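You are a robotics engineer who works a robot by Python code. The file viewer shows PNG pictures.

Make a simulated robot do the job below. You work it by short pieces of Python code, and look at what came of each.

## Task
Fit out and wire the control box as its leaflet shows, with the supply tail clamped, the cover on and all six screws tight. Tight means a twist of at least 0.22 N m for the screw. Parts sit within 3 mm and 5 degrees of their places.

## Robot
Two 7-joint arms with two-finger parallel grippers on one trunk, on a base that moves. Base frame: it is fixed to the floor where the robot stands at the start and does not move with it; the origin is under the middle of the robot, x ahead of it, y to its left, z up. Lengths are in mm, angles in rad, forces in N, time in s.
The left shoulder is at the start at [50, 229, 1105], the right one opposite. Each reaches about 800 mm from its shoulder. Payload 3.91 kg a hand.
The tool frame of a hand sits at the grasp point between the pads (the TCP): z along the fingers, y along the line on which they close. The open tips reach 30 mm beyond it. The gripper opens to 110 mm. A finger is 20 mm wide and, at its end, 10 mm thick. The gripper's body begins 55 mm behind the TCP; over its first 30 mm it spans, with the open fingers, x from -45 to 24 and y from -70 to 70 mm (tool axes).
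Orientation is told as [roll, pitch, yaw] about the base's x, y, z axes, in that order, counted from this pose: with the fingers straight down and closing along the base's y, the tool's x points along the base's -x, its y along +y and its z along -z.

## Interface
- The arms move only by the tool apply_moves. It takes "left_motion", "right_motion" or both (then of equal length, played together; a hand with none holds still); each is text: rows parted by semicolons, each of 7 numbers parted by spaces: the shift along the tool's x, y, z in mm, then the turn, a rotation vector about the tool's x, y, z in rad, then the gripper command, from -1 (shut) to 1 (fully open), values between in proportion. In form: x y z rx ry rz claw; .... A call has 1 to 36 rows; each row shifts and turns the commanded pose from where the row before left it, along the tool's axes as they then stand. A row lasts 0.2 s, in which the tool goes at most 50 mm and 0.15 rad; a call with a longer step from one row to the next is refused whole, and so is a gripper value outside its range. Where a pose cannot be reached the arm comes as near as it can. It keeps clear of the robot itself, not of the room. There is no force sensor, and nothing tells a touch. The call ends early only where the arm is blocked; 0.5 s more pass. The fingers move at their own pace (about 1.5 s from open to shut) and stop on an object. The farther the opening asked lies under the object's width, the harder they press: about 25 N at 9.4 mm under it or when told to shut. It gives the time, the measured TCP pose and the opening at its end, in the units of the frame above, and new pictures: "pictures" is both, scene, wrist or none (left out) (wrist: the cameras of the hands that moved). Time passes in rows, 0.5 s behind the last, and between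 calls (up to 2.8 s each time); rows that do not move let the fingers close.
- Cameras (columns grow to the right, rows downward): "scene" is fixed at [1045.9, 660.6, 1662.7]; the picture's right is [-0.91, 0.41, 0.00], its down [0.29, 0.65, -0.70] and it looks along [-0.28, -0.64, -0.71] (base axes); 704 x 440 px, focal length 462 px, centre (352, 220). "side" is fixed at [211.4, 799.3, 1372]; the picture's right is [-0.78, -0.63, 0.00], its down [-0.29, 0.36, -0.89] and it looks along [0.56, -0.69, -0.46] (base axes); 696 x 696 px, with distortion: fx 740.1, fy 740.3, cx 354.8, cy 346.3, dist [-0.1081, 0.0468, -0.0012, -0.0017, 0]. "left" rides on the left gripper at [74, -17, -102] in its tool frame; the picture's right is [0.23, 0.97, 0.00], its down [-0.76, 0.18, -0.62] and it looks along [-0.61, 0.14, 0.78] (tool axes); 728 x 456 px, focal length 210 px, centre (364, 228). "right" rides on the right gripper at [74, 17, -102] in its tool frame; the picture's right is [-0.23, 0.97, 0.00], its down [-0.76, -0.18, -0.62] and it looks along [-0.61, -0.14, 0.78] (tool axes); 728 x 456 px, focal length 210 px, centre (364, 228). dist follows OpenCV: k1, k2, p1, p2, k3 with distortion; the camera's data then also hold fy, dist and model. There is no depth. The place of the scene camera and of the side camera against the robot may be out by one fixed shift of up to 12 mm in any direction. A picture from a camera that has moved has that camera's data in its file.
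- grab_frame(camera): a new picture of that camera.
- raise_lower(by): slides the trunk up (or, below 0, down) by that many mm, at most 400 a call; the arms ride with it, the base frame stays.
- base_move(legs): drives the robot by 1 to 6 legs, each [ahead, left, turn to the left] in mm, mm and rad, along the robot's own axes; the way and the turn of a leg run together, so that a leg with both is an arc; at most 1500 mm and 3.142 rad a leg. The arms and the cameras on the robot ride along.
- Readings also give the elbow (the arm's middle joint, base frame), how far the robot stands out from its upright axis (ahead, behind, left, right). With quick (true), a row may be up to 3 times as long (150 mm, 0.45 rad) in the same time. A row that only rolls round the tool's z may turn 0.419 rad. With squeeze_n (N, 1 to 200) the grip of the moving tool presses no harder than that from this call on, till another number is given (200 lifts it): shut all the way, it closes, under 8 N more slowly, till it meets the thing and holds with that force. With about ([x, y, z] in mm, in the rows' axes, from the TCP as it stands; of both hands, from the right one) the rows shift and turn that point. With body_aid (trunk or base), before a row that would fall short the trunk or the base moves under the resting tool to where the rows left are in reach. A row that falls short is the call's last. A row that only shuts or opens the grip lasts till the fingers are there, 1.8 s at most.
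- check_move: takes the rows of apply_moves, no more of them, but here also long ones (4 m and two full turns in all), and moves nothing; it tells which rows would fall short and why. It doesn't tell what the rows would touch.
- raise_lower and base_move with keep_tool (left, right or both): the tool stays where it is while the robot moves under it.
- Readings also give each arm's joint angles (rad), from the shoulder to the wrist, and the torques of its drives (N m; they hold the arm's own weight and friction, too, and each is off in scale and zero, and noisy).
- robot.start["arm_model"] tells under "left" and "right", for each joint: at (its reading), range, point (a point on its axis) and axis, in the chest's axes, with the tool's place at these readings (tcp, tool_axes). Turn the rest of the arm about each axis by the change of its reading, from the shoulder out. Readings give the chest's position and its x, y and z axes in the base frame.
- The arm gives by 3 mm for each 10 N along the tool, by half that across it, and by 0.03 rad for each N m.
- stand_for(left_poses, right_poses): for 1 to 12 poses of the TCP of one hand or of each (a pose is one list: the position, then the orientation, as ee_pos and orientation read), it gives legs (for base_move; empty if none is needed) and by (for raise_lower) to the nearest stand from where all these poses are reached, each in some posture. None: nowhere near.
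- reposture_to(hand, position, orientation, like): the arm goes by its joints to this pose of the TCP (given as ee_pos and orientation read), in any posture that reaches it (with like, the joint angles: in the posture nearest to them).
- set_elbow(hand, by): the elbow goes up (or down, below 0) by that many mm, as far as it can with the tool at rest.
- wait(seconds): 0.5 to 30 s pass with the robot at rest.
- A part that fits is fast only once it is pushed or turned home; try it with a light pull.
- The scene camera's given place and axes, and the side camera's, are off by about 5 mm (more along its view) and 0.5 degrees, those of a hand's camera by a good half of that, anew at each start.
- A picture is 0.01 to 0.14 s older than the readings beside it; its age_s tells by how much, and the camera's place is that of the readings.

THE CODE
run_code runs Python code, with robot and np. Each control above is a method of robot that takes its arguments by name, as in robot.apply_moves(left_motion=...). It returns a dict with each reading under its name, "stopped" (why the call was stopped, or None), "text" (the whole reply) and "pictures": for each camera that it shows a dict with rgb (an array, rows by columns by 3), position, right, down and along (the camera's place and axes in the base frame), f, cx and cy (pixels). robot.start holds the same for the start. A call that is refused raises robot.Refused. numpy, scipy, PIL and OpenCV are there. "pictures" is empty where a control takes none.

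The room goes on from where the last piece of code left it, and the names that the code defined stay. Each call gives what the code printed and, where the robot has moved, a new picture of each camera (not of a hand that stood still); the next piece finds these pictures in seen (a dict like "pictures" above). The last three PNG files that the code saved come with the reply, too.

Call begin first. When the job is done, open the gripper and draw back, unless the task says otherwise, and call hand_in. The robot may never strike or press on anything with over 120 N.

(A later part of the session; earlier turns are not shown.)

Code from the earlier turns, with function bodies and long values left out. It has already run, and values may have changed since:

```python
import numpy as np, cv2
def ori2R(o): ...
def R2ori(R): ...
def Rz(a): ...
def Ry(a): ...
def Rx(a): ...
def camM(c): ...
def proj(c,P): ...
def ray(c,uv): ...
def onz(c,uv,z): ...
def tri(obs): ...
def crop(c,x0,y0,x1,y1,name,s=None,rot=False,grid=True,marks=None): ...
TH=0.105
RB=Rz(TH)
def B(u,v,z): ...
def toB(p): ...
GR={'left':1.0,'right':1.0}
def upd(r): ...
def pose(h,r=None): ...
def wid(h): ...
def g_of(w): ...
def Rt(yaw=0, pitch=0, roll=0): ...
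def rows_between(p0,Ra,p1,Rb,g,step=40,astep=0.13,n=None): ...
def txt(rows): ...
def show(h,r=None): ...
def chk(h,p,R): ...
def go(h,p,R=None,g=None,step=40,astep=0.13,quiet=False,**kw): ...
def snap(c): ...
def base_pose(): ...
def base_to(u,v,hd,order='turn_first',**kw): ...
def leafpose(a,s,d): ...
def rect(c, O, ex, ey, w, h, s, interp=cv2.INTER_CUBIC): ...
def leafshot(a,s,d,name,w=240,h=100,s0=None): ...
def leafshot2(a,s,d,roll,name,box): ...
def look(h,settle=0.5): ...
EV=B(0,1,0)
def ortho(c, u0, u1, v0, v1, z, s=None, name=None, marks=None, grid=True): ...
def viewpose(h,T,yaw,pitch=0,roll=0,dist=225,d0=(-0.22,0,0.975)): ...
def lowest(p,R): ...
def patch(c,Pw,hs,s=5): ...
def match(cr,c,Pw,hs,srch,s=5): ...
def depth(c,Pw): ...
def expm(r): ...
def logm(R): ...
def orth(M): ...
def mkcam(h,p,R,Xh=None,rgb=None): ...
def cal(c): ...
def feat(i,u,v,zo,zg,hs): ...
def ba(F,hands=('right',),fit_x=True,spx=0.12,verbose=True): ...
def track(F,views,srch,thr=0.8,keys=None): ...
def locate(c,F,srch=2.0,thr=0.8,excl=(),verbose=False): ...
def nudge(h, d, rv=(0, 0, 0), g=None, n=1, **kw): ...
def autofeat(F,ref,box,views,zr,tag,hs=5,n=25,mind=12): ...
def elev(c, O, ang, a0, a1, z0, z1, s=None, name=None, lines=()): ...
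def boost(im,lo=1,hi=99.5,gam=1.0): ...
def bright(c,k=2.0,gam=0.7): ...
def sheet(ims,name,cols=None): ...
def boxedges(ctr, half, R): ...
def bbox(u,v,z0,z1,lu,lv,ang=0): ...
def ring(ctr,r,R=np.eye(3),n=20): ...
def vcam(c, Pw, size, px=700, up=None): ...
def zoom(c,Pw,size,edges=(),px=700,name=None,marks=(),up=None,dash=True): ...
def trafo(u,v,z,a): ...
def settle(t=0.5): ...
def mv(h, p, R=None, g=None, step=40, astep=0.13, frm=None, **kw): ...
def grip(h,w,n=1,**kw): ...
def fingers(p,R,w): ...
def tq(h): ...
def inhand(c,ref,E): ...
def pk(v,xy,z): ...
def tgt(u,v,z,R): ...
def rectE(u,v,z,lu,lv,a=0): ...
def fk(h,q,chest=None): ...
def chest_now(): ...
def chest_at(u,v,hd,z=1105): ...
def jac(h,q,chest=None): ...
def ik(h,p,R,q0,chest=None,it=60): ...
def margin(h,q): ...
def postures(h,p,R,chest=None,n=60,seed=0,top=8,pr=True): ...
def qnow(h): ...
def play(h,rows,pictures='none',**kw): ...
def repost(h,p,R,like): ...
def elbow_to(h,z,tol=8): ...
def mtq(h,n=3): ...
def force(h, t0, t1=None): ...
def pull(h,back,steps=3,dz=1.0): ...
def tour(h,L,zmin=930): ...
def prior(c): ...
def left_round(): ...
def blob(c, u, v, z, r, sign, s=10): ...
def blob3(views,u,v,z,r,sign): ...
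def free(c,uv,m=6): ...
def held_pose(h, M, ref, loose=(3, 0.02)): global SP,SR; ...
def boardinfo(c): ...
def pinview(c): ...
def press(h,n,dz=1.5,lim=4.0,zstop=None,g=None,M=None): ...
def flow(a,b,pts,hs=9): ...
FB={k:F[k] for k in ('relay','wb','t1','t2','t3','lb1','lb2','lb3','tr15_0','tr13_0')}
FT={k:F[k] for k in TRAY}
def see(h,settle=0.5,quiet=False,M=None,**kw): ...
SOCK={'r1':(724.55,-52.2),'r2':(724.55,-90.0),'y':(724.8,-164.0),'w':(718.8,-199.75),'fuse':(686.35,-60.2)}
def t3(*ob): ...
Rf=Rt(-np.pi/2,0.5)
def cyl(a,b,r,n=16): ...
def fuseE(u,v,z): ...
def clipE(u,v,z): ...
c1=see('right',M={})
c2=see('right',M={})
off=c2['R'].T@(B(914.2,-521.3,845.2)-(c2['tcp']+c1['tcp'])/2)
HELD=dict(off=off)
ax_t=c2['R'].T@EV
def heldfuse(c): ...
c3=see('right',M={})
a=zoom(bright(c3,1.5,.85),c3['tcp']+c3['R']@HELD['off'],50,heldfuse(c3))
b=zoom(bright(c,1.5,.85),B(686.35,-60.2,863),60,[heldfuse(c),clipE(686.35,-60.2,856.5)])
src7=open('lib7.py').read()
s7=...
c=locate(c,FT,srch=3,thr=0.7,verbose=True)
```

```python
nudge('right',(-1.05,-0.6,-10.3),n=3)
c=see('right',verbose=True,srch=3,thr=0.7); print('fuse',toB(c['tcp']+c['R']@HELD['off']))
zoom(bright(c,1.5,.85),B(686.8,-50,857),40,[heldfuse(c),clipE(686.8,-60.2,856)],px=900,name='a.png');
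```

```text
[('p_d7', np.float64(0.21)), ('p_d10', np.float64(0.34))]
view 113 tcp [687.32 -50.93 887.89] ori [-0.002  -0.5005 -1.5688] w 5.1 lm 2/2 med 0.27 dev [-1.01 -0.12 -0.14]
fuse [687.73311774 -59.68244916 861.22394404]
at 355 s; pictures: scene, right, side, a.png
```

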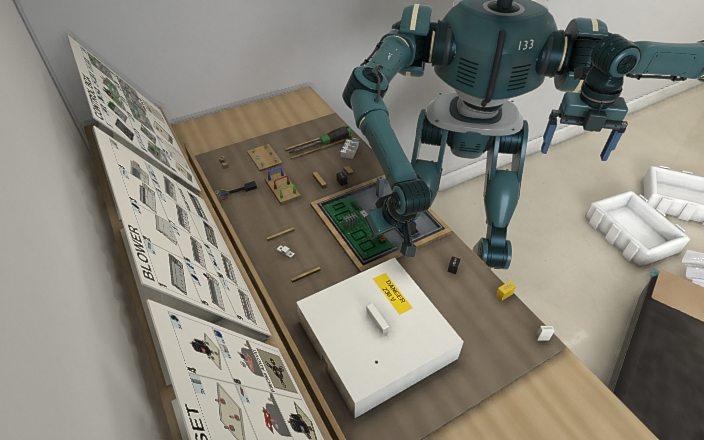

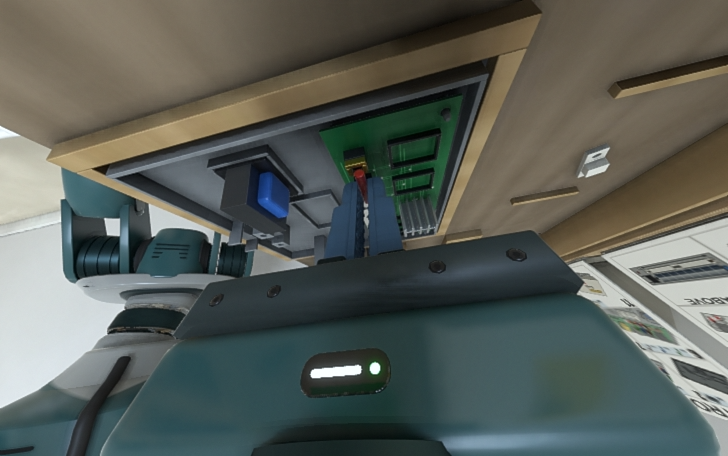

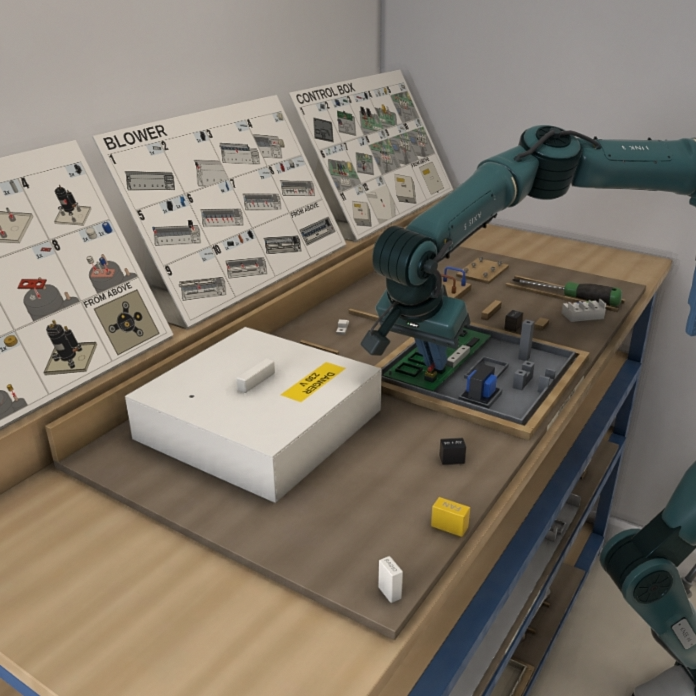

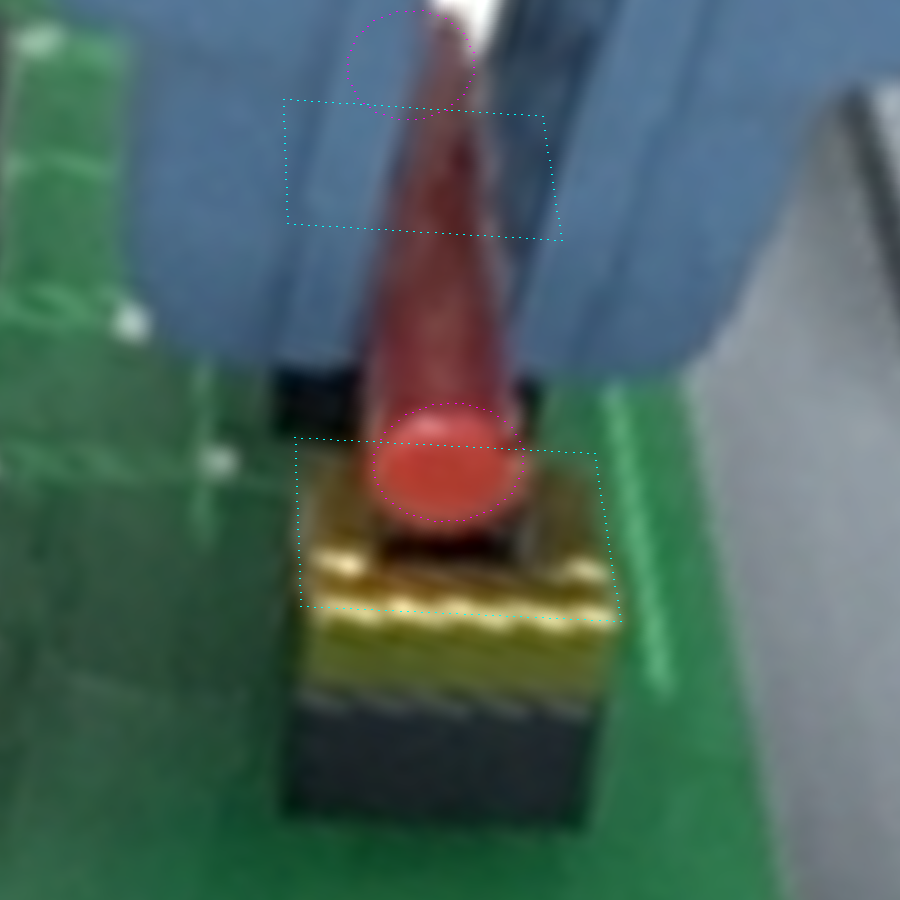

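```python
nudge('right',(-0.9,-0.6,-0.7))
c=see('right',verbose=True,srch=3,thr=0.7); print('fuse',toB(c['tcp']+c['R']@HELD['off']))
zoom(bright(c,1.5,.85),B(686.8,-50,857),40,[heldfuse(c),clipE(686.8,-60.2,856)],px=900,name='a.png');
```

```text
[('p_d7', np.float64(0.26)), ('p_d10', np.float64(0.17))]
view 114 tcp [685.94 -51.07 887.21] ori [-0.0028 -0.5009 -1.5693] w 5.1 lm 2/2 med 0.22 dev [-1.32  0.2  -0.66]
fuse [686.3237017  -59.83048955 860.54704595]
at 356 s; pictures: scene, side, a.png
```

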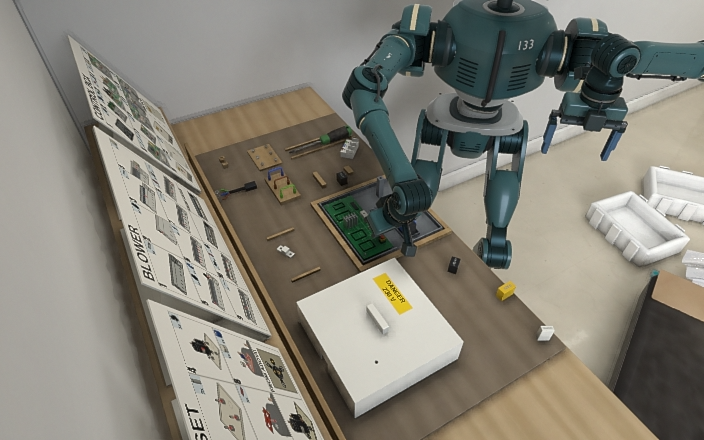

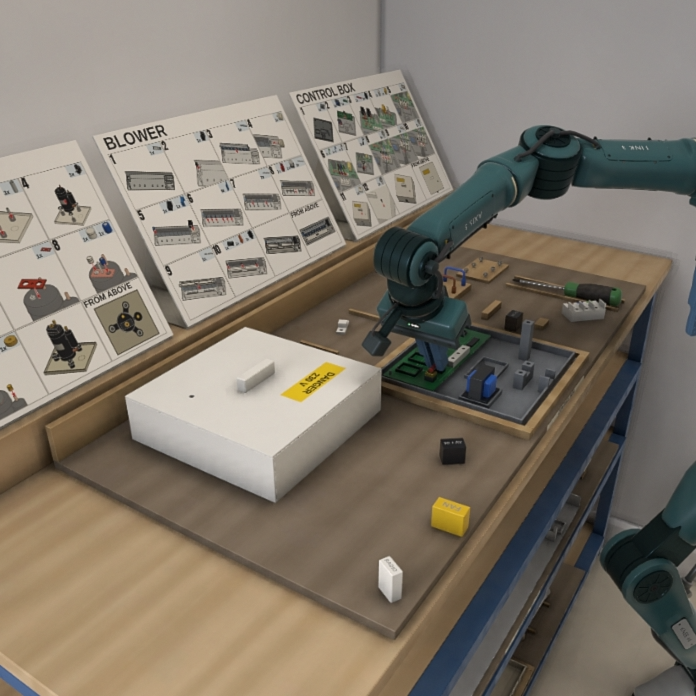

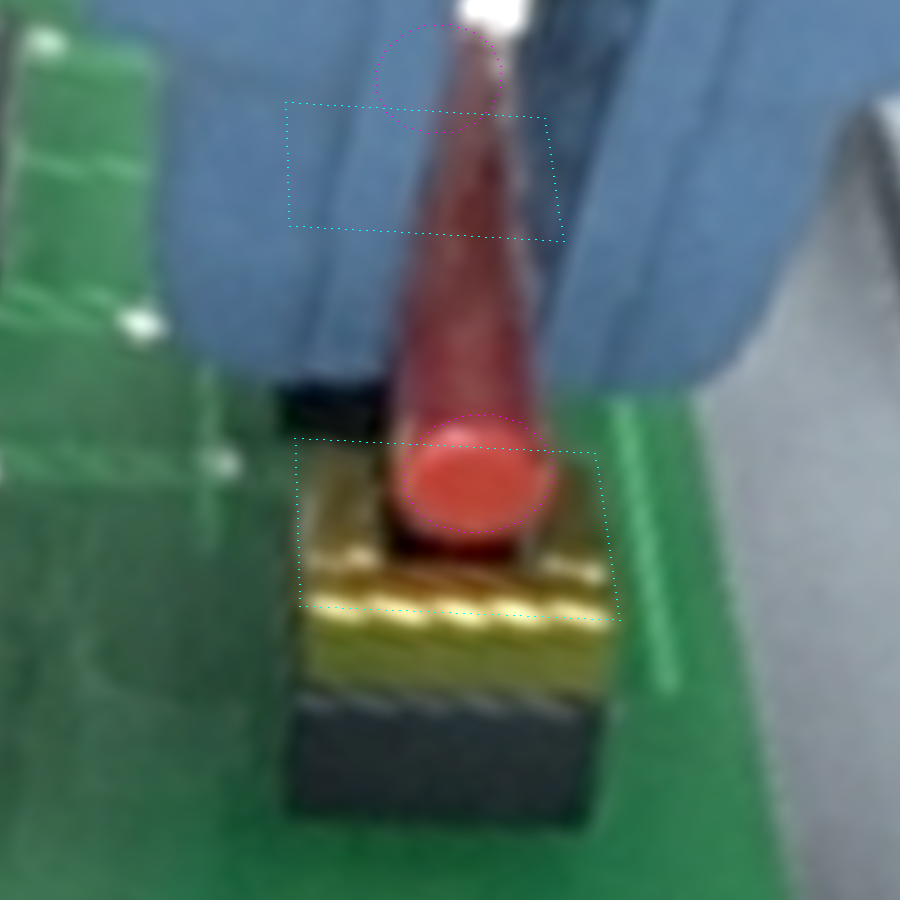

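```python
nudge('right',(0.2,-0.55,0))
c=press('right',8,dz=1.0,lim=3.0)
zoom(bright(c,1.5,.85),B(686.8,-50,857),40,[heldfuse(c),clipE(686.8,-60.2,856)],px=900,name='a.png');
```

```text
cmd -1.0 lag -0.4 part [686.76 -60.28 859.31] ori [-0.002 -0.5   -1.568] F [-1.4  0.6  0.3] w 5.3
cmd -2.0 lag -0.2 part [686.71 -60.03 858.52] ori [-0.002 -0.5   -1.568] F [-1.8 -0.1  0.6] w 5.3
cmd -3.0 lag 0.6 part [686.67 -59.91 858.28] ori [-0.001 -0.499 -1.57 ] F [-0.2  0.6  1.4] w 5.3
cmd -4.0 lag 1.2 part [686.68 -59.97 857.91] ori [-0.002 -0.5   -1.568] F [-1.8 -3.6  4.9] w 5.3
cmd -5.0 lag 2.2 part [686.59 -58.99 857.88] ori [-0.002 -0.5   -1.569] F [-0.7 -1.   3.1] w 5.3
cmd -6.0 lag 2.9 part [686.62 -58.96 857.63] ori [-0.002 -0.5   -1.569] F [ 0.2 -0.9  4.3] w 5.3
   locate: no landmarks
cmd -7.0 lag 2.4 part [687.81 -58.18 856.09] ori [-0.001 -0.501 -1.569] F [-1.4 -2.2  6.5] w 5.3
cmd -8.0 lag 3.4 part [686.77 -58.77 856.11] ori [ 0.004 -0.501 -1.572] F [-0.2 -0.8  6.2] w 5.3
at 365 s; pictures: scene, right, side, a.png
```

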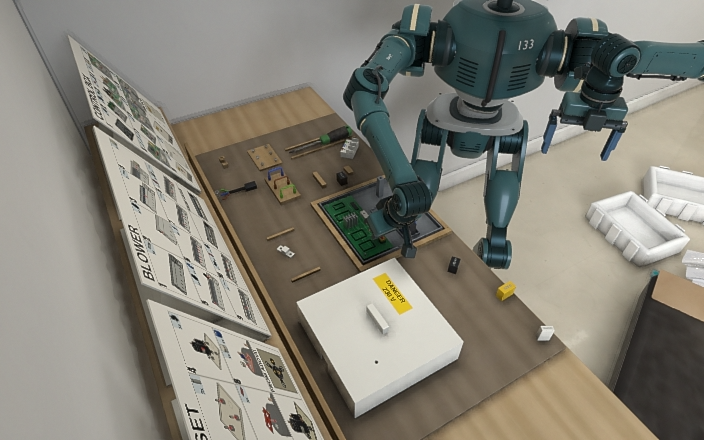

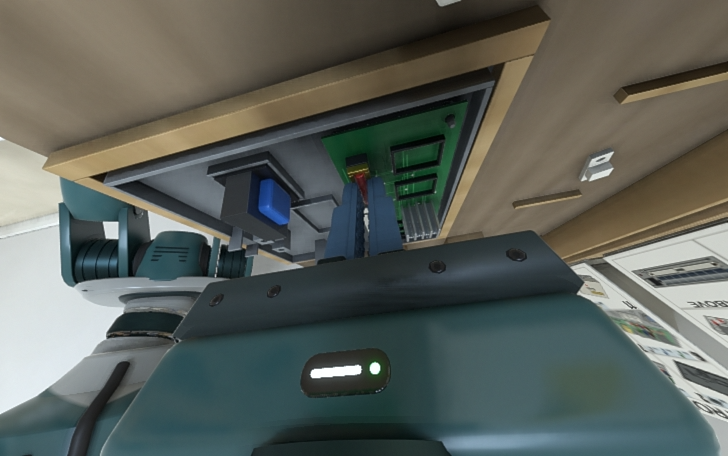

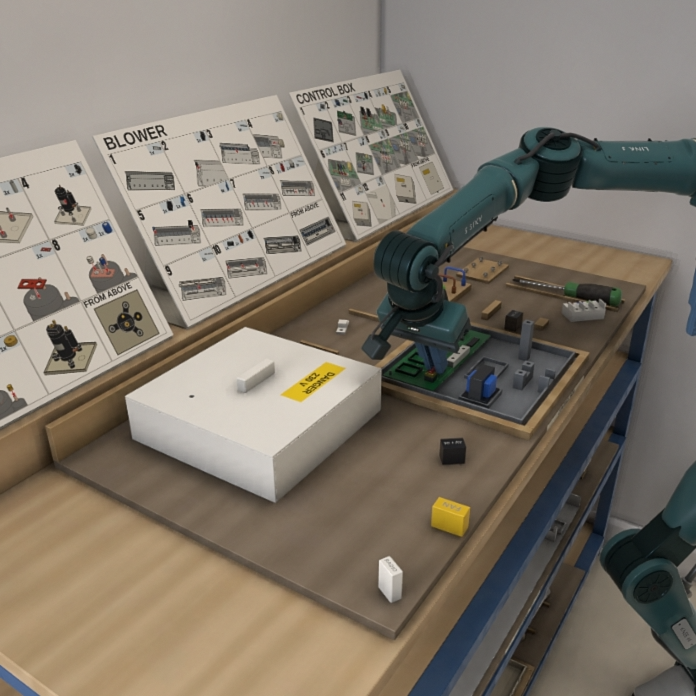

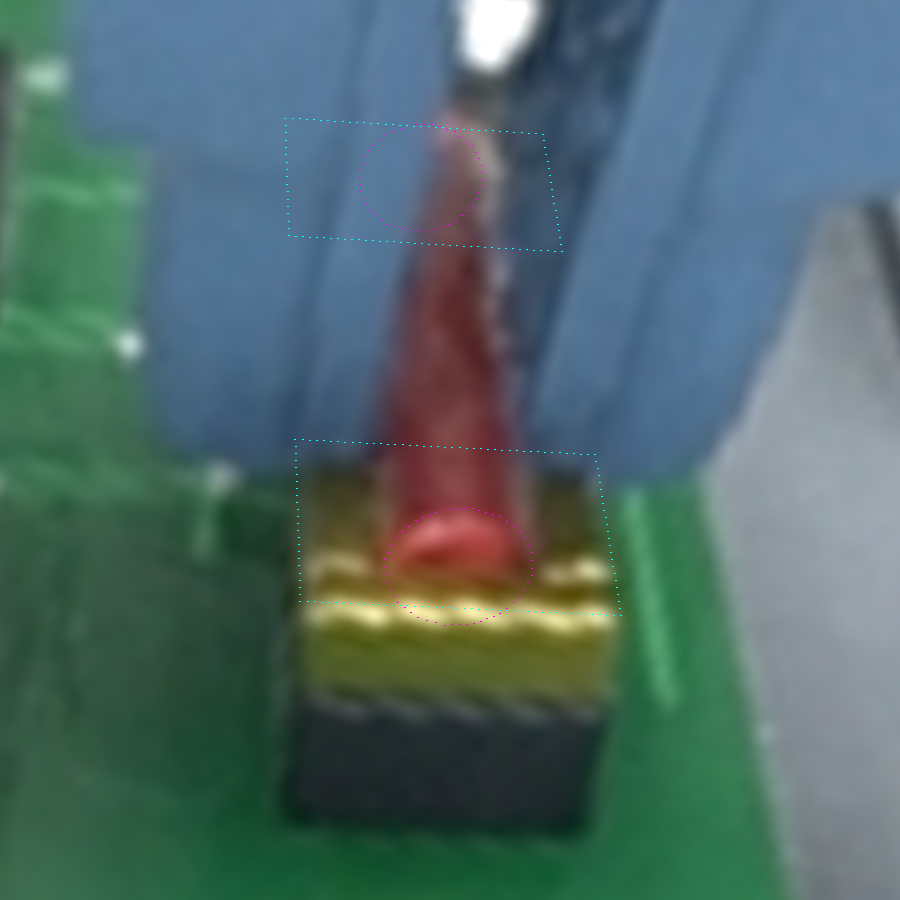

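```python
c=press('right',2,dz=1.0,lim=3.0)
nudge('right',(0,0,4.5),n=2)
grip('right',16,squeeze_n=200); nudge('right',(0,0,10),n=3); nudge('right',(0,0,30),n=2)
mv('right',B(686.8,-75,920),Rt(-np.pi/2,-0.1),g=g_of(40)); ca=see('right')
mv('right',B(700,-60,925),Rt(0,0.35)); cb=see('right')
E=[fuseE(686.8,-60.2,856.8),clipE(686.8,-60.2,856)]
sheet([zoom(bright(c,1.5,.85),B(686.8,-60.2,856),52,E) for c in(ca,cb)],'a.png')
```

```text
locate: no landmarks
cmd -1.0 lag 0.8 part [688.57 -58.43 855.91] ori [ 0.002 -0.501 -1.57 ] F [-1.   1.6 -0.3] w 5.3
cmd -2.0 lag 0.9 part [686.68 -59.29 854.96] ori [ 0.003 -0.498 -1.57 ] F [-0.6  1.8  0.7] w 5.3
view 127 tcp [686.05 -75.09 918.32] ori [ 0.0002  0.1018 -1.5696] w 40.3 lm 5/5 med 0.12 dev [-1.47 -0.66 -0.12]
view 128 tcp [697.36 -60.1  924.38] ori [-0.0035 -0.352   0.0009] w 40.3 lm 16/17 med 0.09 dev [ 0.2  -0.86 -0.85]
at 378 s; pictures: scene, right, side, a.png
```

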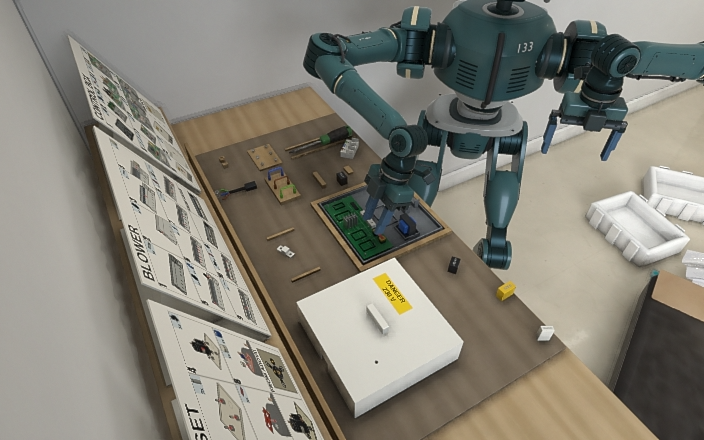

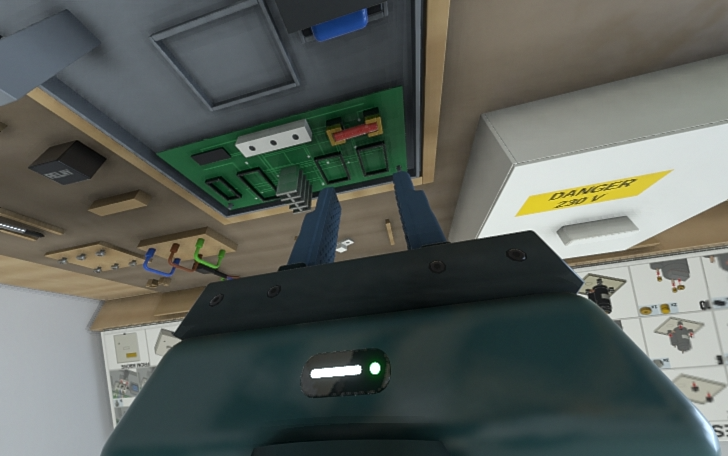

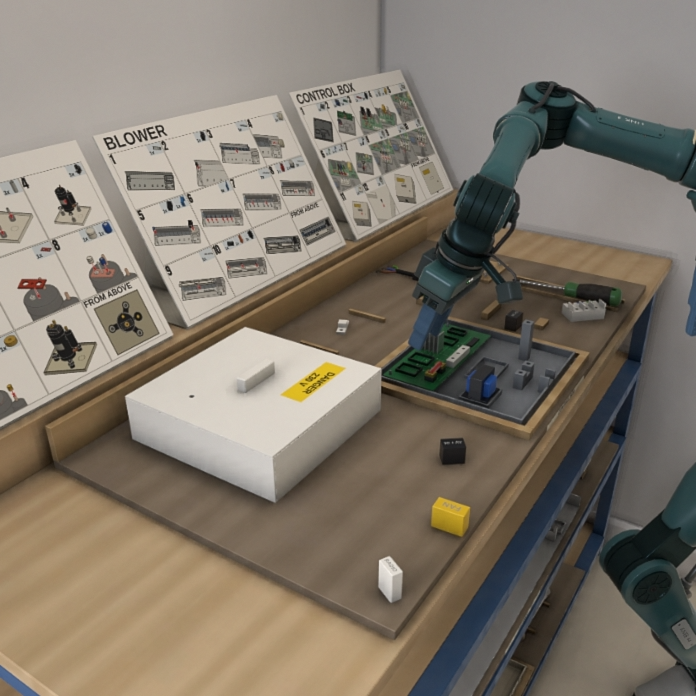

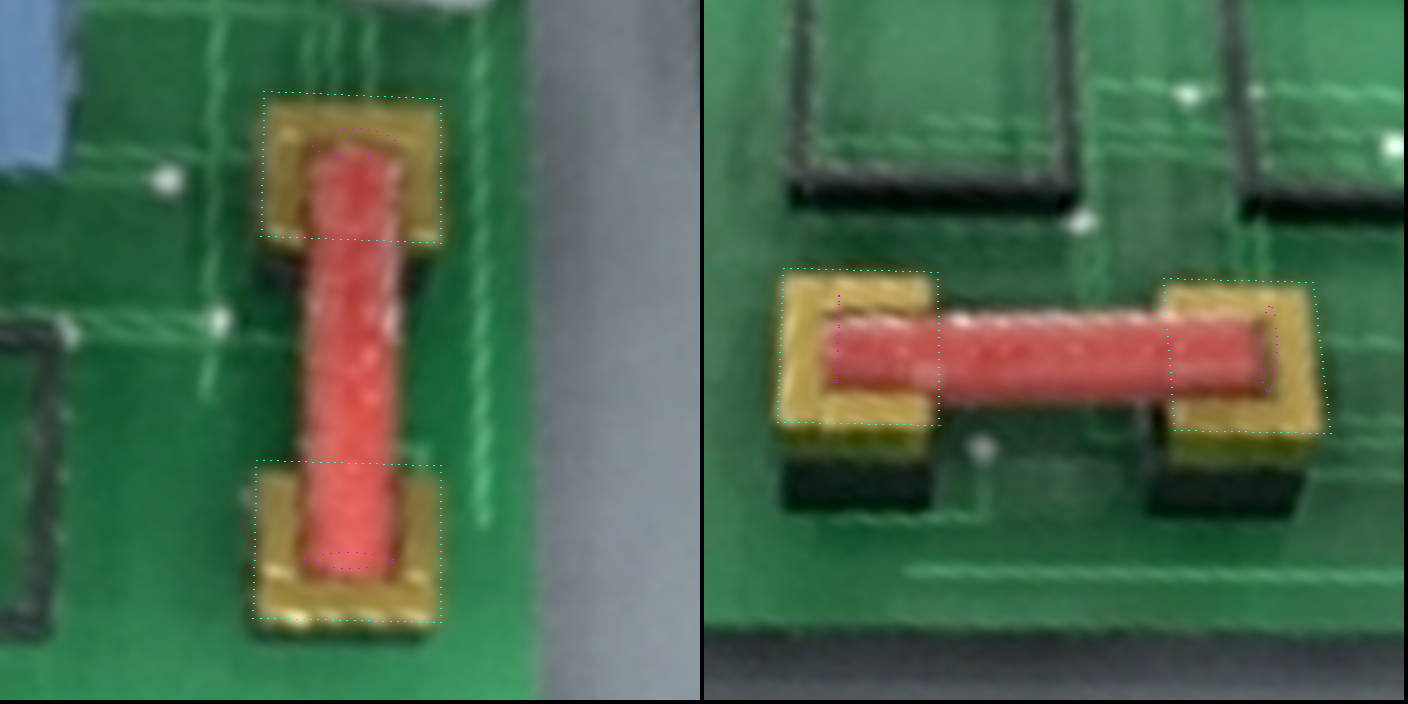

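```python
mv('right',B(686.8,-62.5,915),Rt(0),g=-1,frm=cb); settle(1.0); c=see('right')
mv('right',B(686.8,-62.5,895),Rt(0),frm=c,step=8)
HELD=dict(off=np.array([0,0,30.]))
c=press('right',12,dz=1.0,lim=5.0)
nudge('right',(0,0,12),n=3)
mv('right',B(700,-60,925),Rt(0,0.35),g=g_of(40)); settle(1); cb2=see('right')
sheet([zoom(bright(c,1.5,.85),B(686.8,-60.2,856),52,E) for c in(cb,cb2)],'a.png')
```

```text
view 129 tcp [687.84 -62.55 915.61] ori [0.0026 0.0048 0.0007] w 0.0 lm 15/16 med 0.10 dev [-1.06 -1.15 -0.74]
cmd -1.0 lag -0.4 part [686.45 -62.91 864.07] ori [-0.002 -0.001  0.   ] F [ 0.1 -0.7  0.1] w 0.0
cmd -2.0 lag -0.9 part [686.84 -61.95 862.62] ori [-0.002 -0.002  0.   ] F [ 0.8  1.4 -1. ] w 0.0
cmd -3.0 lag -1.0 part [686.35 -62.85 861.49] ori [-0.002 -0.001  0.   ] F [-0.1  0.5  0. ] w 0.0
cmd -4.0 lag -1.0 part [686.31 -62.87 860.5 ] ori [-0.002 -0.001  0.001] F [ 0.4  0.2 -0.2] w 0.0
cmd -5.0 lag -0.7 part [686.3  -62.81 859.85] ori [-0.002 -0.001 -0.   ] F [ 0.3 -0.2  1.2] w 0.0
cmd -6.0 lag -0.2 part [686.27 -62.79 859.29] ori [-0.003 -0.002  0.   ] F [ 0.2 -1.4  3.6] w 0.0
cmd -7.0 lag 0.8 part [686.28 -62.79 859.3 ] ori [-0.003 -0.002  0.   ] F [ 0.3 -0.6  2.9] w 0.0
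cmd -8.0 lag 0.8 part [686.28 -62.98 858.34] ori [-0.004 -0.001 -0.   ] F [-0.4 -1.5  3.7] w 0.0
cmd -9.0 lag 1.7 part [686.34 -62.84 858.18] ori [-0.003 -0.002  0.   ] F [-0.4 -2.3  5.4] w 0.0
cmd -10.0 lag 2.7 part [686.34 -62.83 858.18] ori [-0.003 -0.002  0.   ] F [-0.3 -2.1  5.2] w 0.0
cmd -11.0 lag 3.6 part [686.37 -62.8  858.07] ori [-0.003 -0.002 -0.   ] F [-1.  -3.9  7.8] w 0.0
cmd -12.0 lag 4.5 part [686.39 -62.72 858.  ] ori [-0.002 -0.002 -0.   ] F [-0.7 -3.9  9.4] w 0.0
view 143 tcp [699.3  -61.07 924.94] ori [ 0.0027 -0.3503 -0.0006] w 40.1 lm 16/17 med 0.09 dev [-0.49 -0.73 -0.42]
at 398 s; pictures: scene, side, a.png
```

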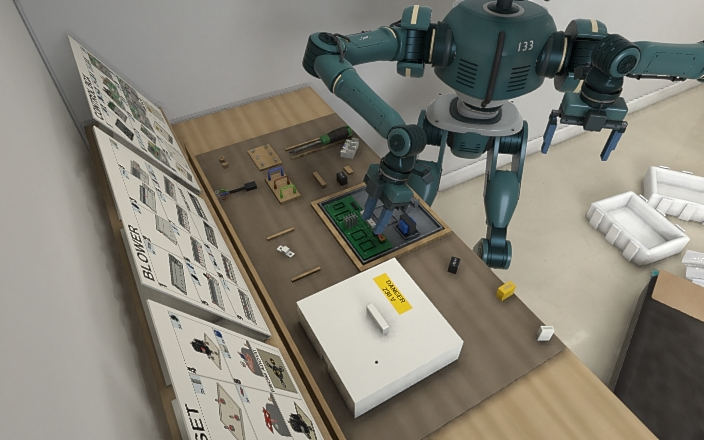

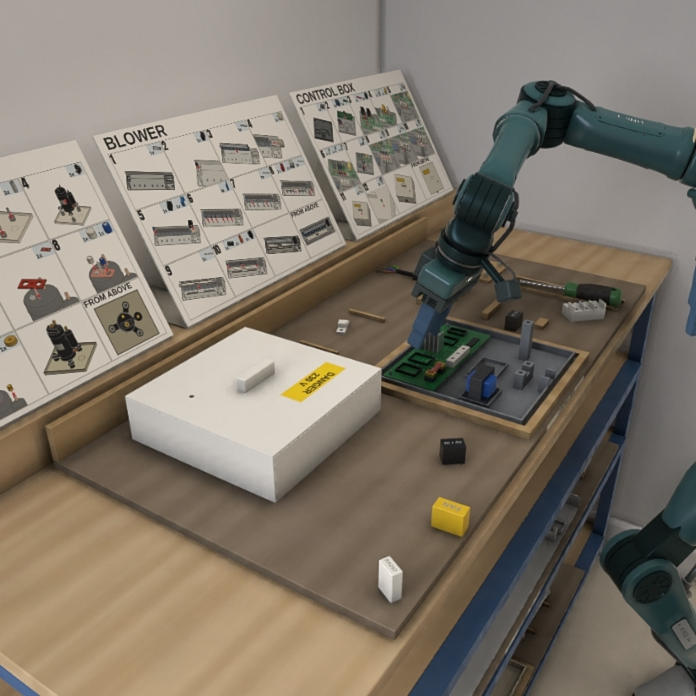

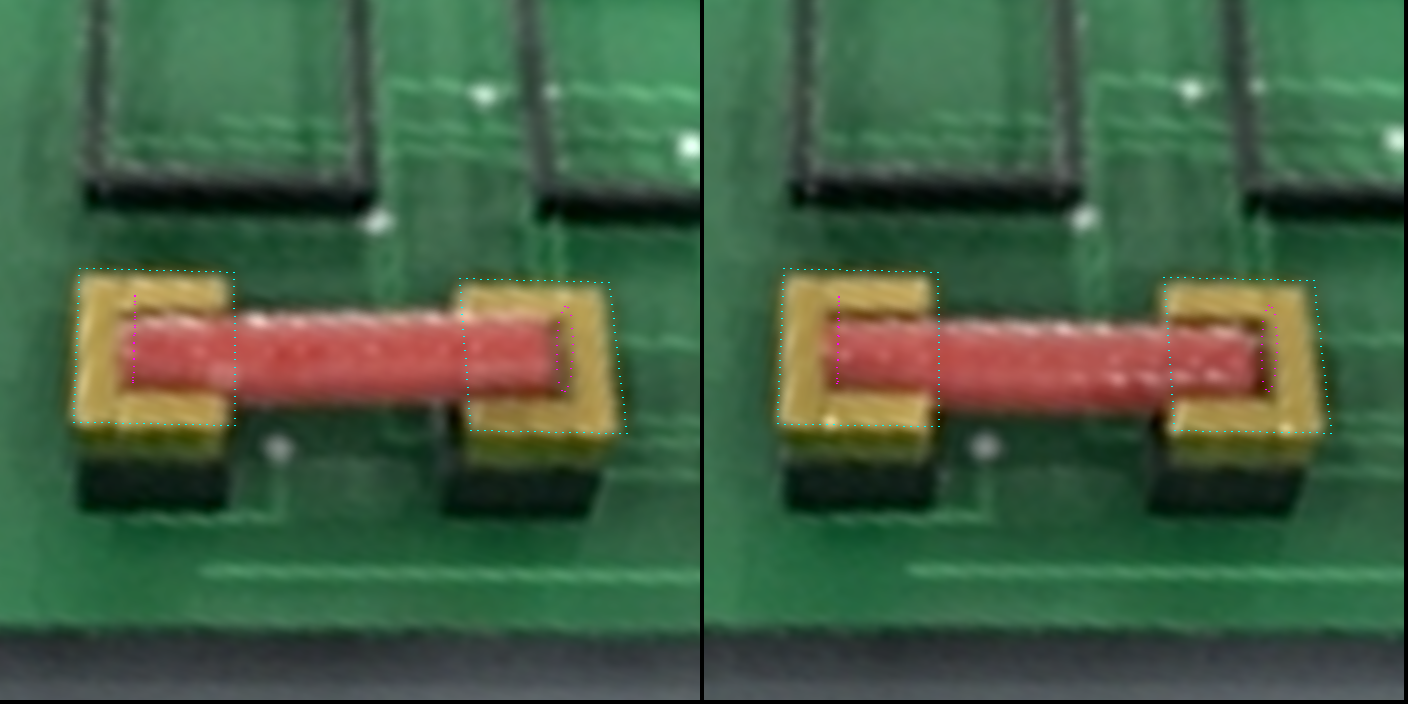

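```python
HELD=dict(off=np.array([4.82,0.3,27.4]))
mv('right',tgt(686.8,-60.0,895,Rf),Rf,g=g_of(18),frm=cb2); c=see('right',srch=3,thr=0.7)
mv('right',tgt(686.8,-60.0,868,Rf),Rf,frm=c,step=12); c=see('right',srch=3,thr=0.7)
mv('right',tgt(686.8,-60.0,856.8,Rf),Rf,frm=c,step=5); c=see('right',srch=3,thr=0.7); print(toB(c['tcp']+c['R']@HELD['off']))
print('w',grip('right',0,squeeze_n=12)); settle(1.0)
def pulltest(h,trayp,benchp,steps=(1.5,1.0)):
    a=look(h); t0=mtq(h,2); tot=0
    for s in steps:
        nudge(h,(0,0,s)); tot+=s; b=look(h)
        cc=cal(a); tp=[tuple(np.round(proj(cc,B(*p))[0]).astype(int)) for p in trayp+benchp]
        fl=flow(a,b,[p if 15<p[0]<713 and 15<p[1]<440 else (364,300) for p in tp])
        print('pull',tot,'tray',fl[:len(trayp)],'bench',fl[len(trayp):],'F',force(h,t0,mtq(h,2)).round(1),'w',b['w'])
    nudge(h,(0,0,-tot-1.0),n=2); settle(); nudge(h,(0,0,1.0))
pulltest('right',[(686.8,-41,856),(708,-41,847),(671,-22,843)],[(773,3,843),(900,-100,840)],steps=(1.5,1.0,0.8))
```

```text
view 144 tcp [685.92 -50.9  921.97] ori [ 0.0006 -0.5001 -1.5694] w 17.9 lm 4/4 med 0.12 dev [-0.7  -0.55  0.35]
view 145 tcp [686.16 -50.15 892.84] ori [ 0.     -0.5016 -1.5676] w 17.9 lm 2/2 med 0.14 dev [-0.56 -0.19  0.06]
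view 146 tcp [686.56 -51.76 884.35] ori [ 0.0005 -0.501  -1.5769] w 17.9 lm 1/1 med 0.23 dev [-1.19  0.28 -0.64]
[686.81917876 -60.69452774 858.0048669 ]
w 5.3
pull 1.5 tray [(0.0, 0.0, 0.98), (-0.17, 0.0, 0.99), (-0.33, -0.17, 0.99)] bench [(0.0, 0.17, 1.0), (-1.33, 1.67, 0.94)] F [-2.7  1.1 -2.7] w 5.4
pull 2.5 tray [(-0.33, -0.17, 0.96), (-0.17, 0.0, 0.97), (0.17, -0.5, 0.99)] bench [(0.0, 0.0, 1.0), (-0.5, 1.33, 0.94)] F [-2.6  1.8 -4.6] w 5.4
pull 3.3 tray [(-0.33, -0.17, 0.95), (-0.17, -0.33, 0.97), (0.0, -0.33, 0.99)] bench [(-1.0, -3.0, 1.0), (-1.0, -0.83, 0.94)] F [-2.1 -2.3 -4.6] w 5.4
at 415 s; pictures: scene, right, side
```

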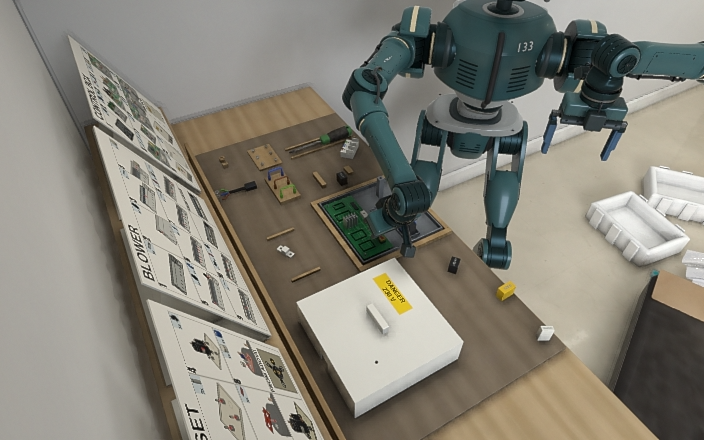

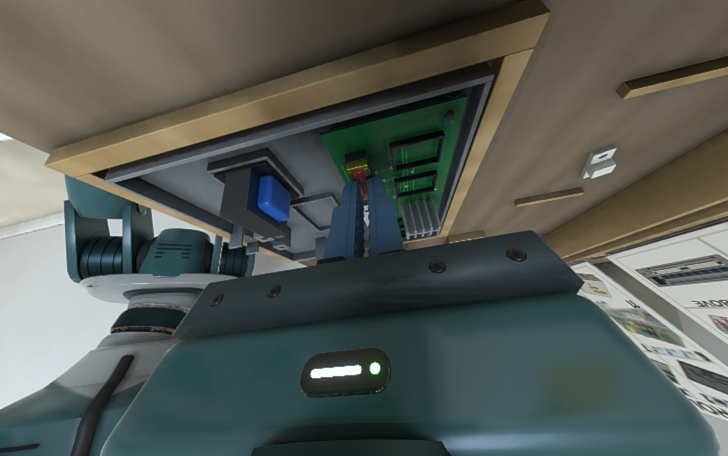

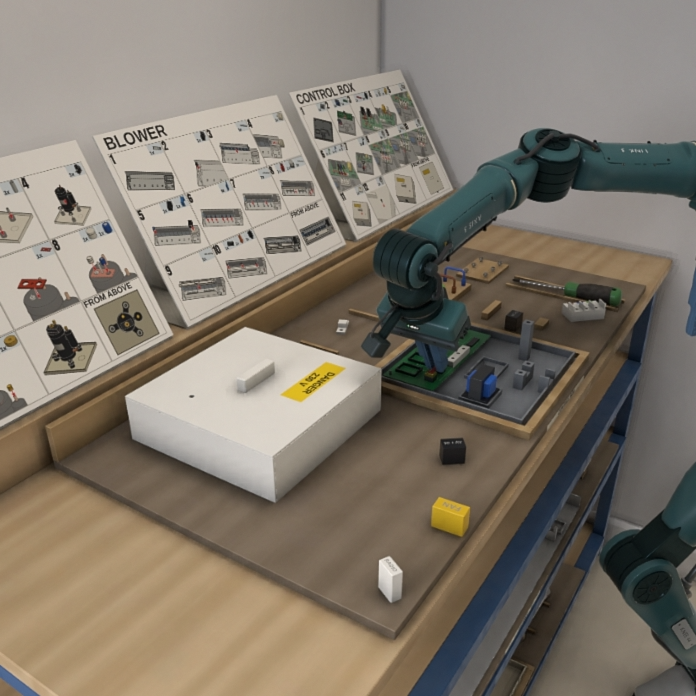

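```python
grip('right',16,squeeze_n=200); nudge('right',(0,0,10),n=3); nudge('right',(0,0,60),n=3)
mv('right',B(690,-180,965),Rt(-0.8,0.2),g=g_of(44))
mv('right',B(700,-291.4,925),Rt(0)); ca=see('right',M=FB); show('right')
mv('right',B(660.5,-291.4,900),Rt(0),frm=ca); cb=see('right',M=FB); show('right')
sheet([ortho(bright(c,2.0,.7),640,682,-315,-268,856.2,s=14) for c in(ca,cb)],'a.png')
```

```text
view 151 tcp [ 698.33 -291.53  926.11] ori [0.002  0.0049 0.0026] w 43.6 lm 5/6 med 0.05 dev [-0.27 -0.67 -0.03]
right uvz [ 698.6 -290.5  926.4] ori [0.002 0.004 0.003] w 43.6 q [ 1.96  1.43 -1.96  2.04 -1.52  1.54 -1.68] el [ 648. -586. 1121.] t 422.7 stop None
view 152 tcp [ 660.26 -292.03  900.34] ori [-0.0024 -0.0023  0.0024] w 43.6 lm 5/6 med 0.13 dev [ 0.19 -0.68  0.04]
right uvz [ 660.7 -291.3  900.9] ori [-0.003 -0.002  0.003] w 43.6 q [ 1.91  1.44 -1.99  2.18 -1.58  1.48 -1.55] el [ 646. -592. 1118.] t 424.1 stop None
at 424 s; pictures: scene, right, side, a.png
```

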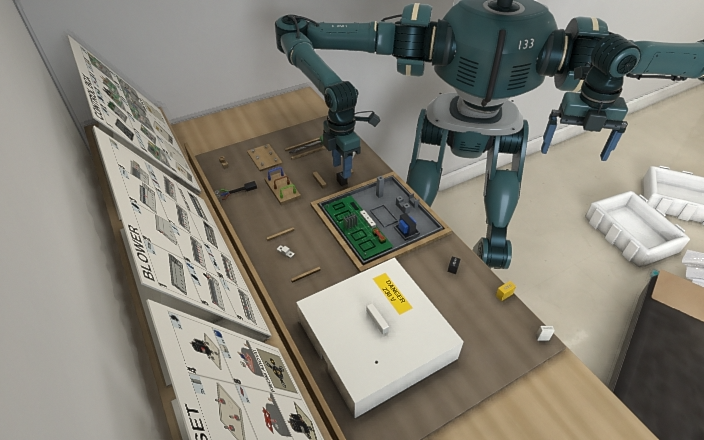

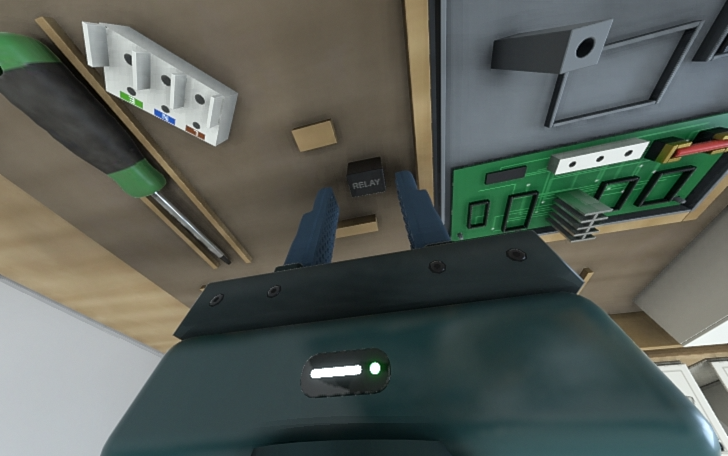

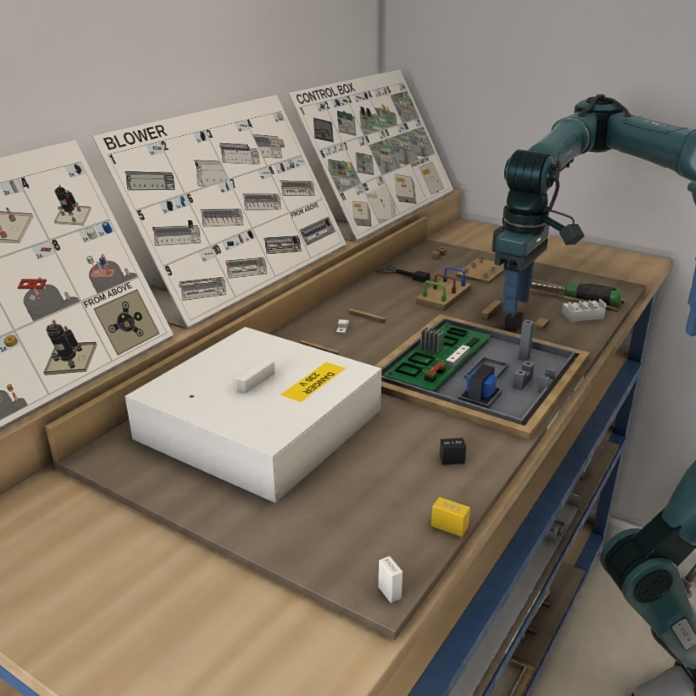

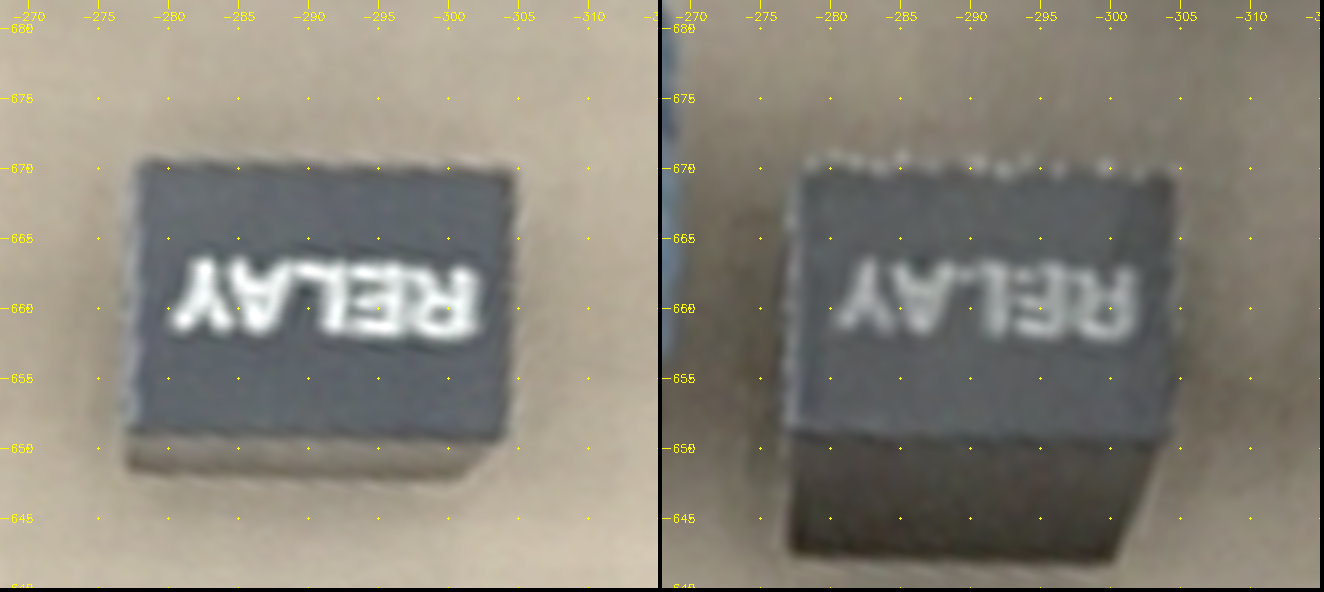

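```python
lib12=r'''
def part(c): return toB(c['tcp']+c['R']@HELD['off'])
def part_R(c): return c['R']@HELD['Rp']
def heldbox(c):
    lu,lv,H=HELD['size']; Rp=part_R(c); return boxedges(c['tcp']+c['R']@HELD['off']+Rp@np.array([0,0,H/2]),(lu/2,lv/2,H/2),Rp)
def hold(c,u,v,z,ang,size):
    HELD.clear(); HELD.update(off=c['R'].T@(B(u,v,z)-c['tcp']),Rp=c['R'].T@Rz(TH+ang),size=size)
def servo(h,u,v,z,Rgoal,tol=0.3,rtol=0.006,n=6,M=None,ztol=1.0,**kw):
    c=see(h,quiet=True,M=M,**kw)
    for i in range(n):
        e=np.array([u,v,z])-part(c); er=toB(logm(Rgoal@c['R'].T))
        if i>0 or np.linalg.norm(e)<3: print('  servo err',e.round(2),er.round(4),c.get('info'))
        if np.hypot(*e[:2])<tol and abs(e[2])<ztol and np.abs(er).max()<rtol: break
        er=np.where(np.abs(er)>0.003,er,0)*0.8; R1=expm(RB@er)@c['R']
        d=B(*e)+c['R']@HELD['off']-R1@HELD['off']
        if abs(e[2])<0.6: d[2]=0
        play(h,rows_between(np.zeros(3),c['R'],d,R1,GR[h],step=10)); c=see(h,quiet=True,M=M,**kw)
    else: print('  servo end',(np.array([u,v,z])-part(c)).round(2))
    return c
'''
open('lib12.py','w').write(lib12); exec(lib12)
Rg=Rt(-0.026)
mv('right',B(660.5,-290.9,868.5),Rg,frm=cb,step=10); c1=see('right',M=FB)
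print('w',grip('right',0)); c2=see('right',M=FB,excl=('relay',))
ortho(bright(c2,2.0,.7),640,682,-315,-268,856.2,s=18,name='a.png');
```

```text
view 153 tcp [ 660.97 -290.47  869.01] ori [-0.003  -0.0043 -0.0254] w 43.6 lm 3/3 med 0.07 dev [-0.24 -0.91 -0.27]
w 27.2
view 154 tcp [ 661.   -289.93  869.66] ori [-0.0022 -0.004  -0.0255] w 26.8 lm 2/2 med 0.03 dev [-0.26 -0.42  0.34]
at 427 s; pictures: scene, right, side, a.png
```

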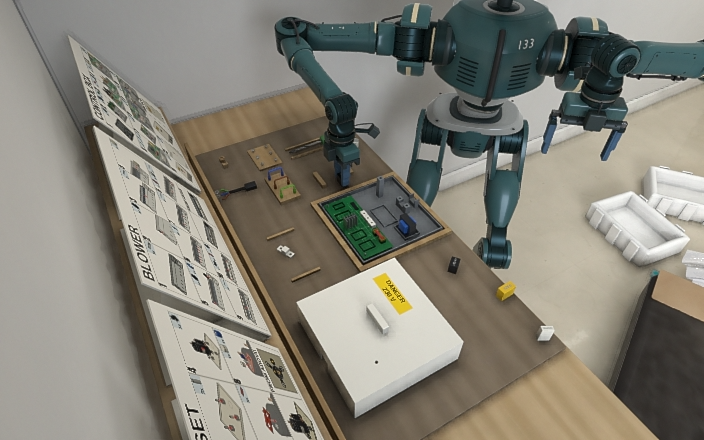

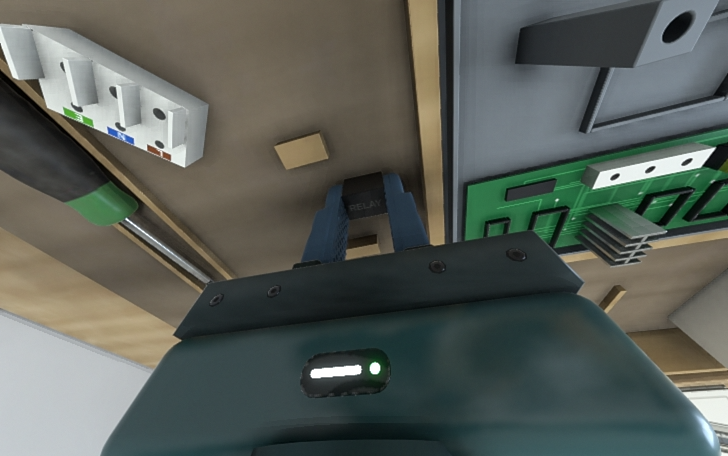

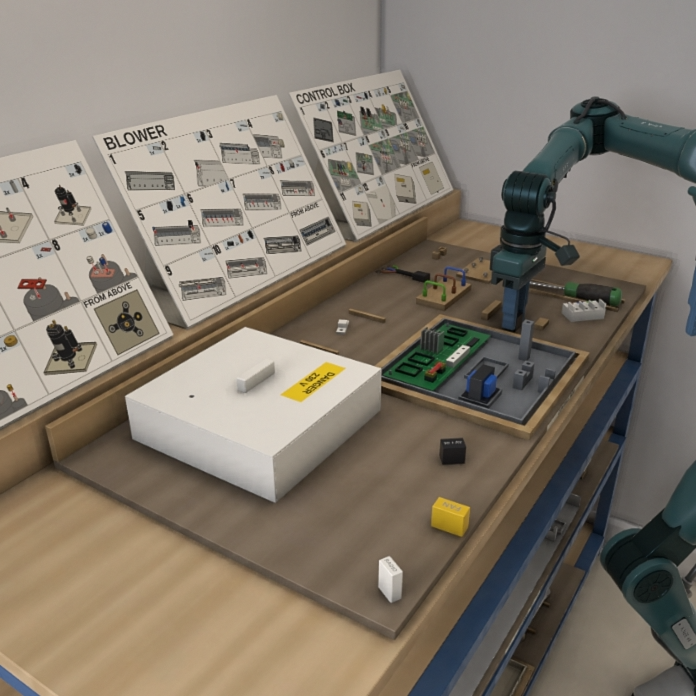

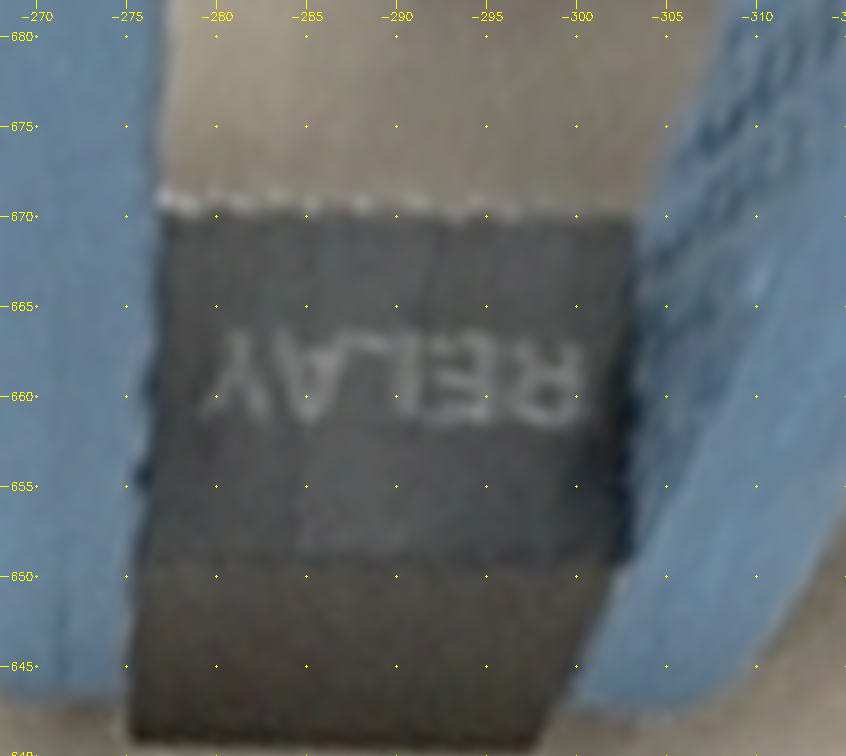

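```python
FB['relay']['dead']=True
hold(c2,660.7,-289.8,831.4,-0.026,(20,28,25)); print(HELD['off'])
nudge('right',(0,0,20),n=3); nudge('right',(0,0,65),n=2)
Rg=Rz(TH-np.pi/2)@HELD['Rp'].T
u,v=SOCK['r2']
mv('right',tgt(u,v,912,Rg),Rg); mv('right',tgt(u,v,885,Rg),Rg,step=15); show('right')
c=servo('right',u,v,857,Rg,tol=0.5,n=3); c=servo('right',u,v,849.5,Rg,tol=0.25)
def sockE(k):
    d={'r1':(32.7,24.6),'r2':(32.7,24.6),'y':(40.6,22.5),'w':(28.6,16.5)}[k]; u,v=SOCK[k]
    return rectE(u,v,847,*d)+rectE(u,v,847,d[0]-4,d[1]-4)
zoom(bright(c,1.8,.8),B(u,v,852),60,[sockE('r2'),heldbox(c)],px=900,name='a.png');
```

```text
[ 0.46016824  0.20904824 38.26032821]
right uvz [726.4 -90.6 923.4] ori [-0.004 -0.007 -1.575] w 26.8 q [ 1.82  0.73 -1.95  1.4  -1.35  1.4  -0.1 ] el [ 680. -381. 1160.] t 433.6 stop None
  servo err [0.94 0.78 0.05] [ 0.0035 -0.0028  0.0037] lm 3/3 med 0.19 dev [-1.09 -0.85  0.14]
  servo err [ 0.59 -0.08  0.  ] [ 0.0031 -0.0026  0.0034] lm 3/3 med 0.31 dev [-0.22 -0.27 -0.21]
  servo end [-0.84 -0.17 -0.18]
  servo err [-0.01 -0.61 -0.5 ] [-0.0042  0.0019  0.0015] lm 2/2 med 0.25 dev [-1.46 -0.71  0.52]
  servo err [ 0.43  0.31 -0.5 ] [-0.0039  0.0024  0.0027] lm 2/2 med 0.21 dev [-0.85 -0.76  0.37]
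  servo err [ 0.54  0.43 -0.02] [ 0.004  -0.0029  0.003 ] lm 3/3 med 0.20 dev [-0.9  -0.78  0.04]
  servo err [-0.24 -0.95 -2.29] [ 0.003  -0.002   0.0034] lm 2/3 med 0.55 dev [-0.55 -0.61 -0.05]
  servo err [-0.92  0.88  0.7 ] [ 0.0039 -0.0024  0.0023] lm 2/2 med 0.24 dev [-0.68 -0.06  0.03]
  servo end [-0.48 -0.39  0.3 ]
at 444 s; pictures: scene, right, side, a.png
```

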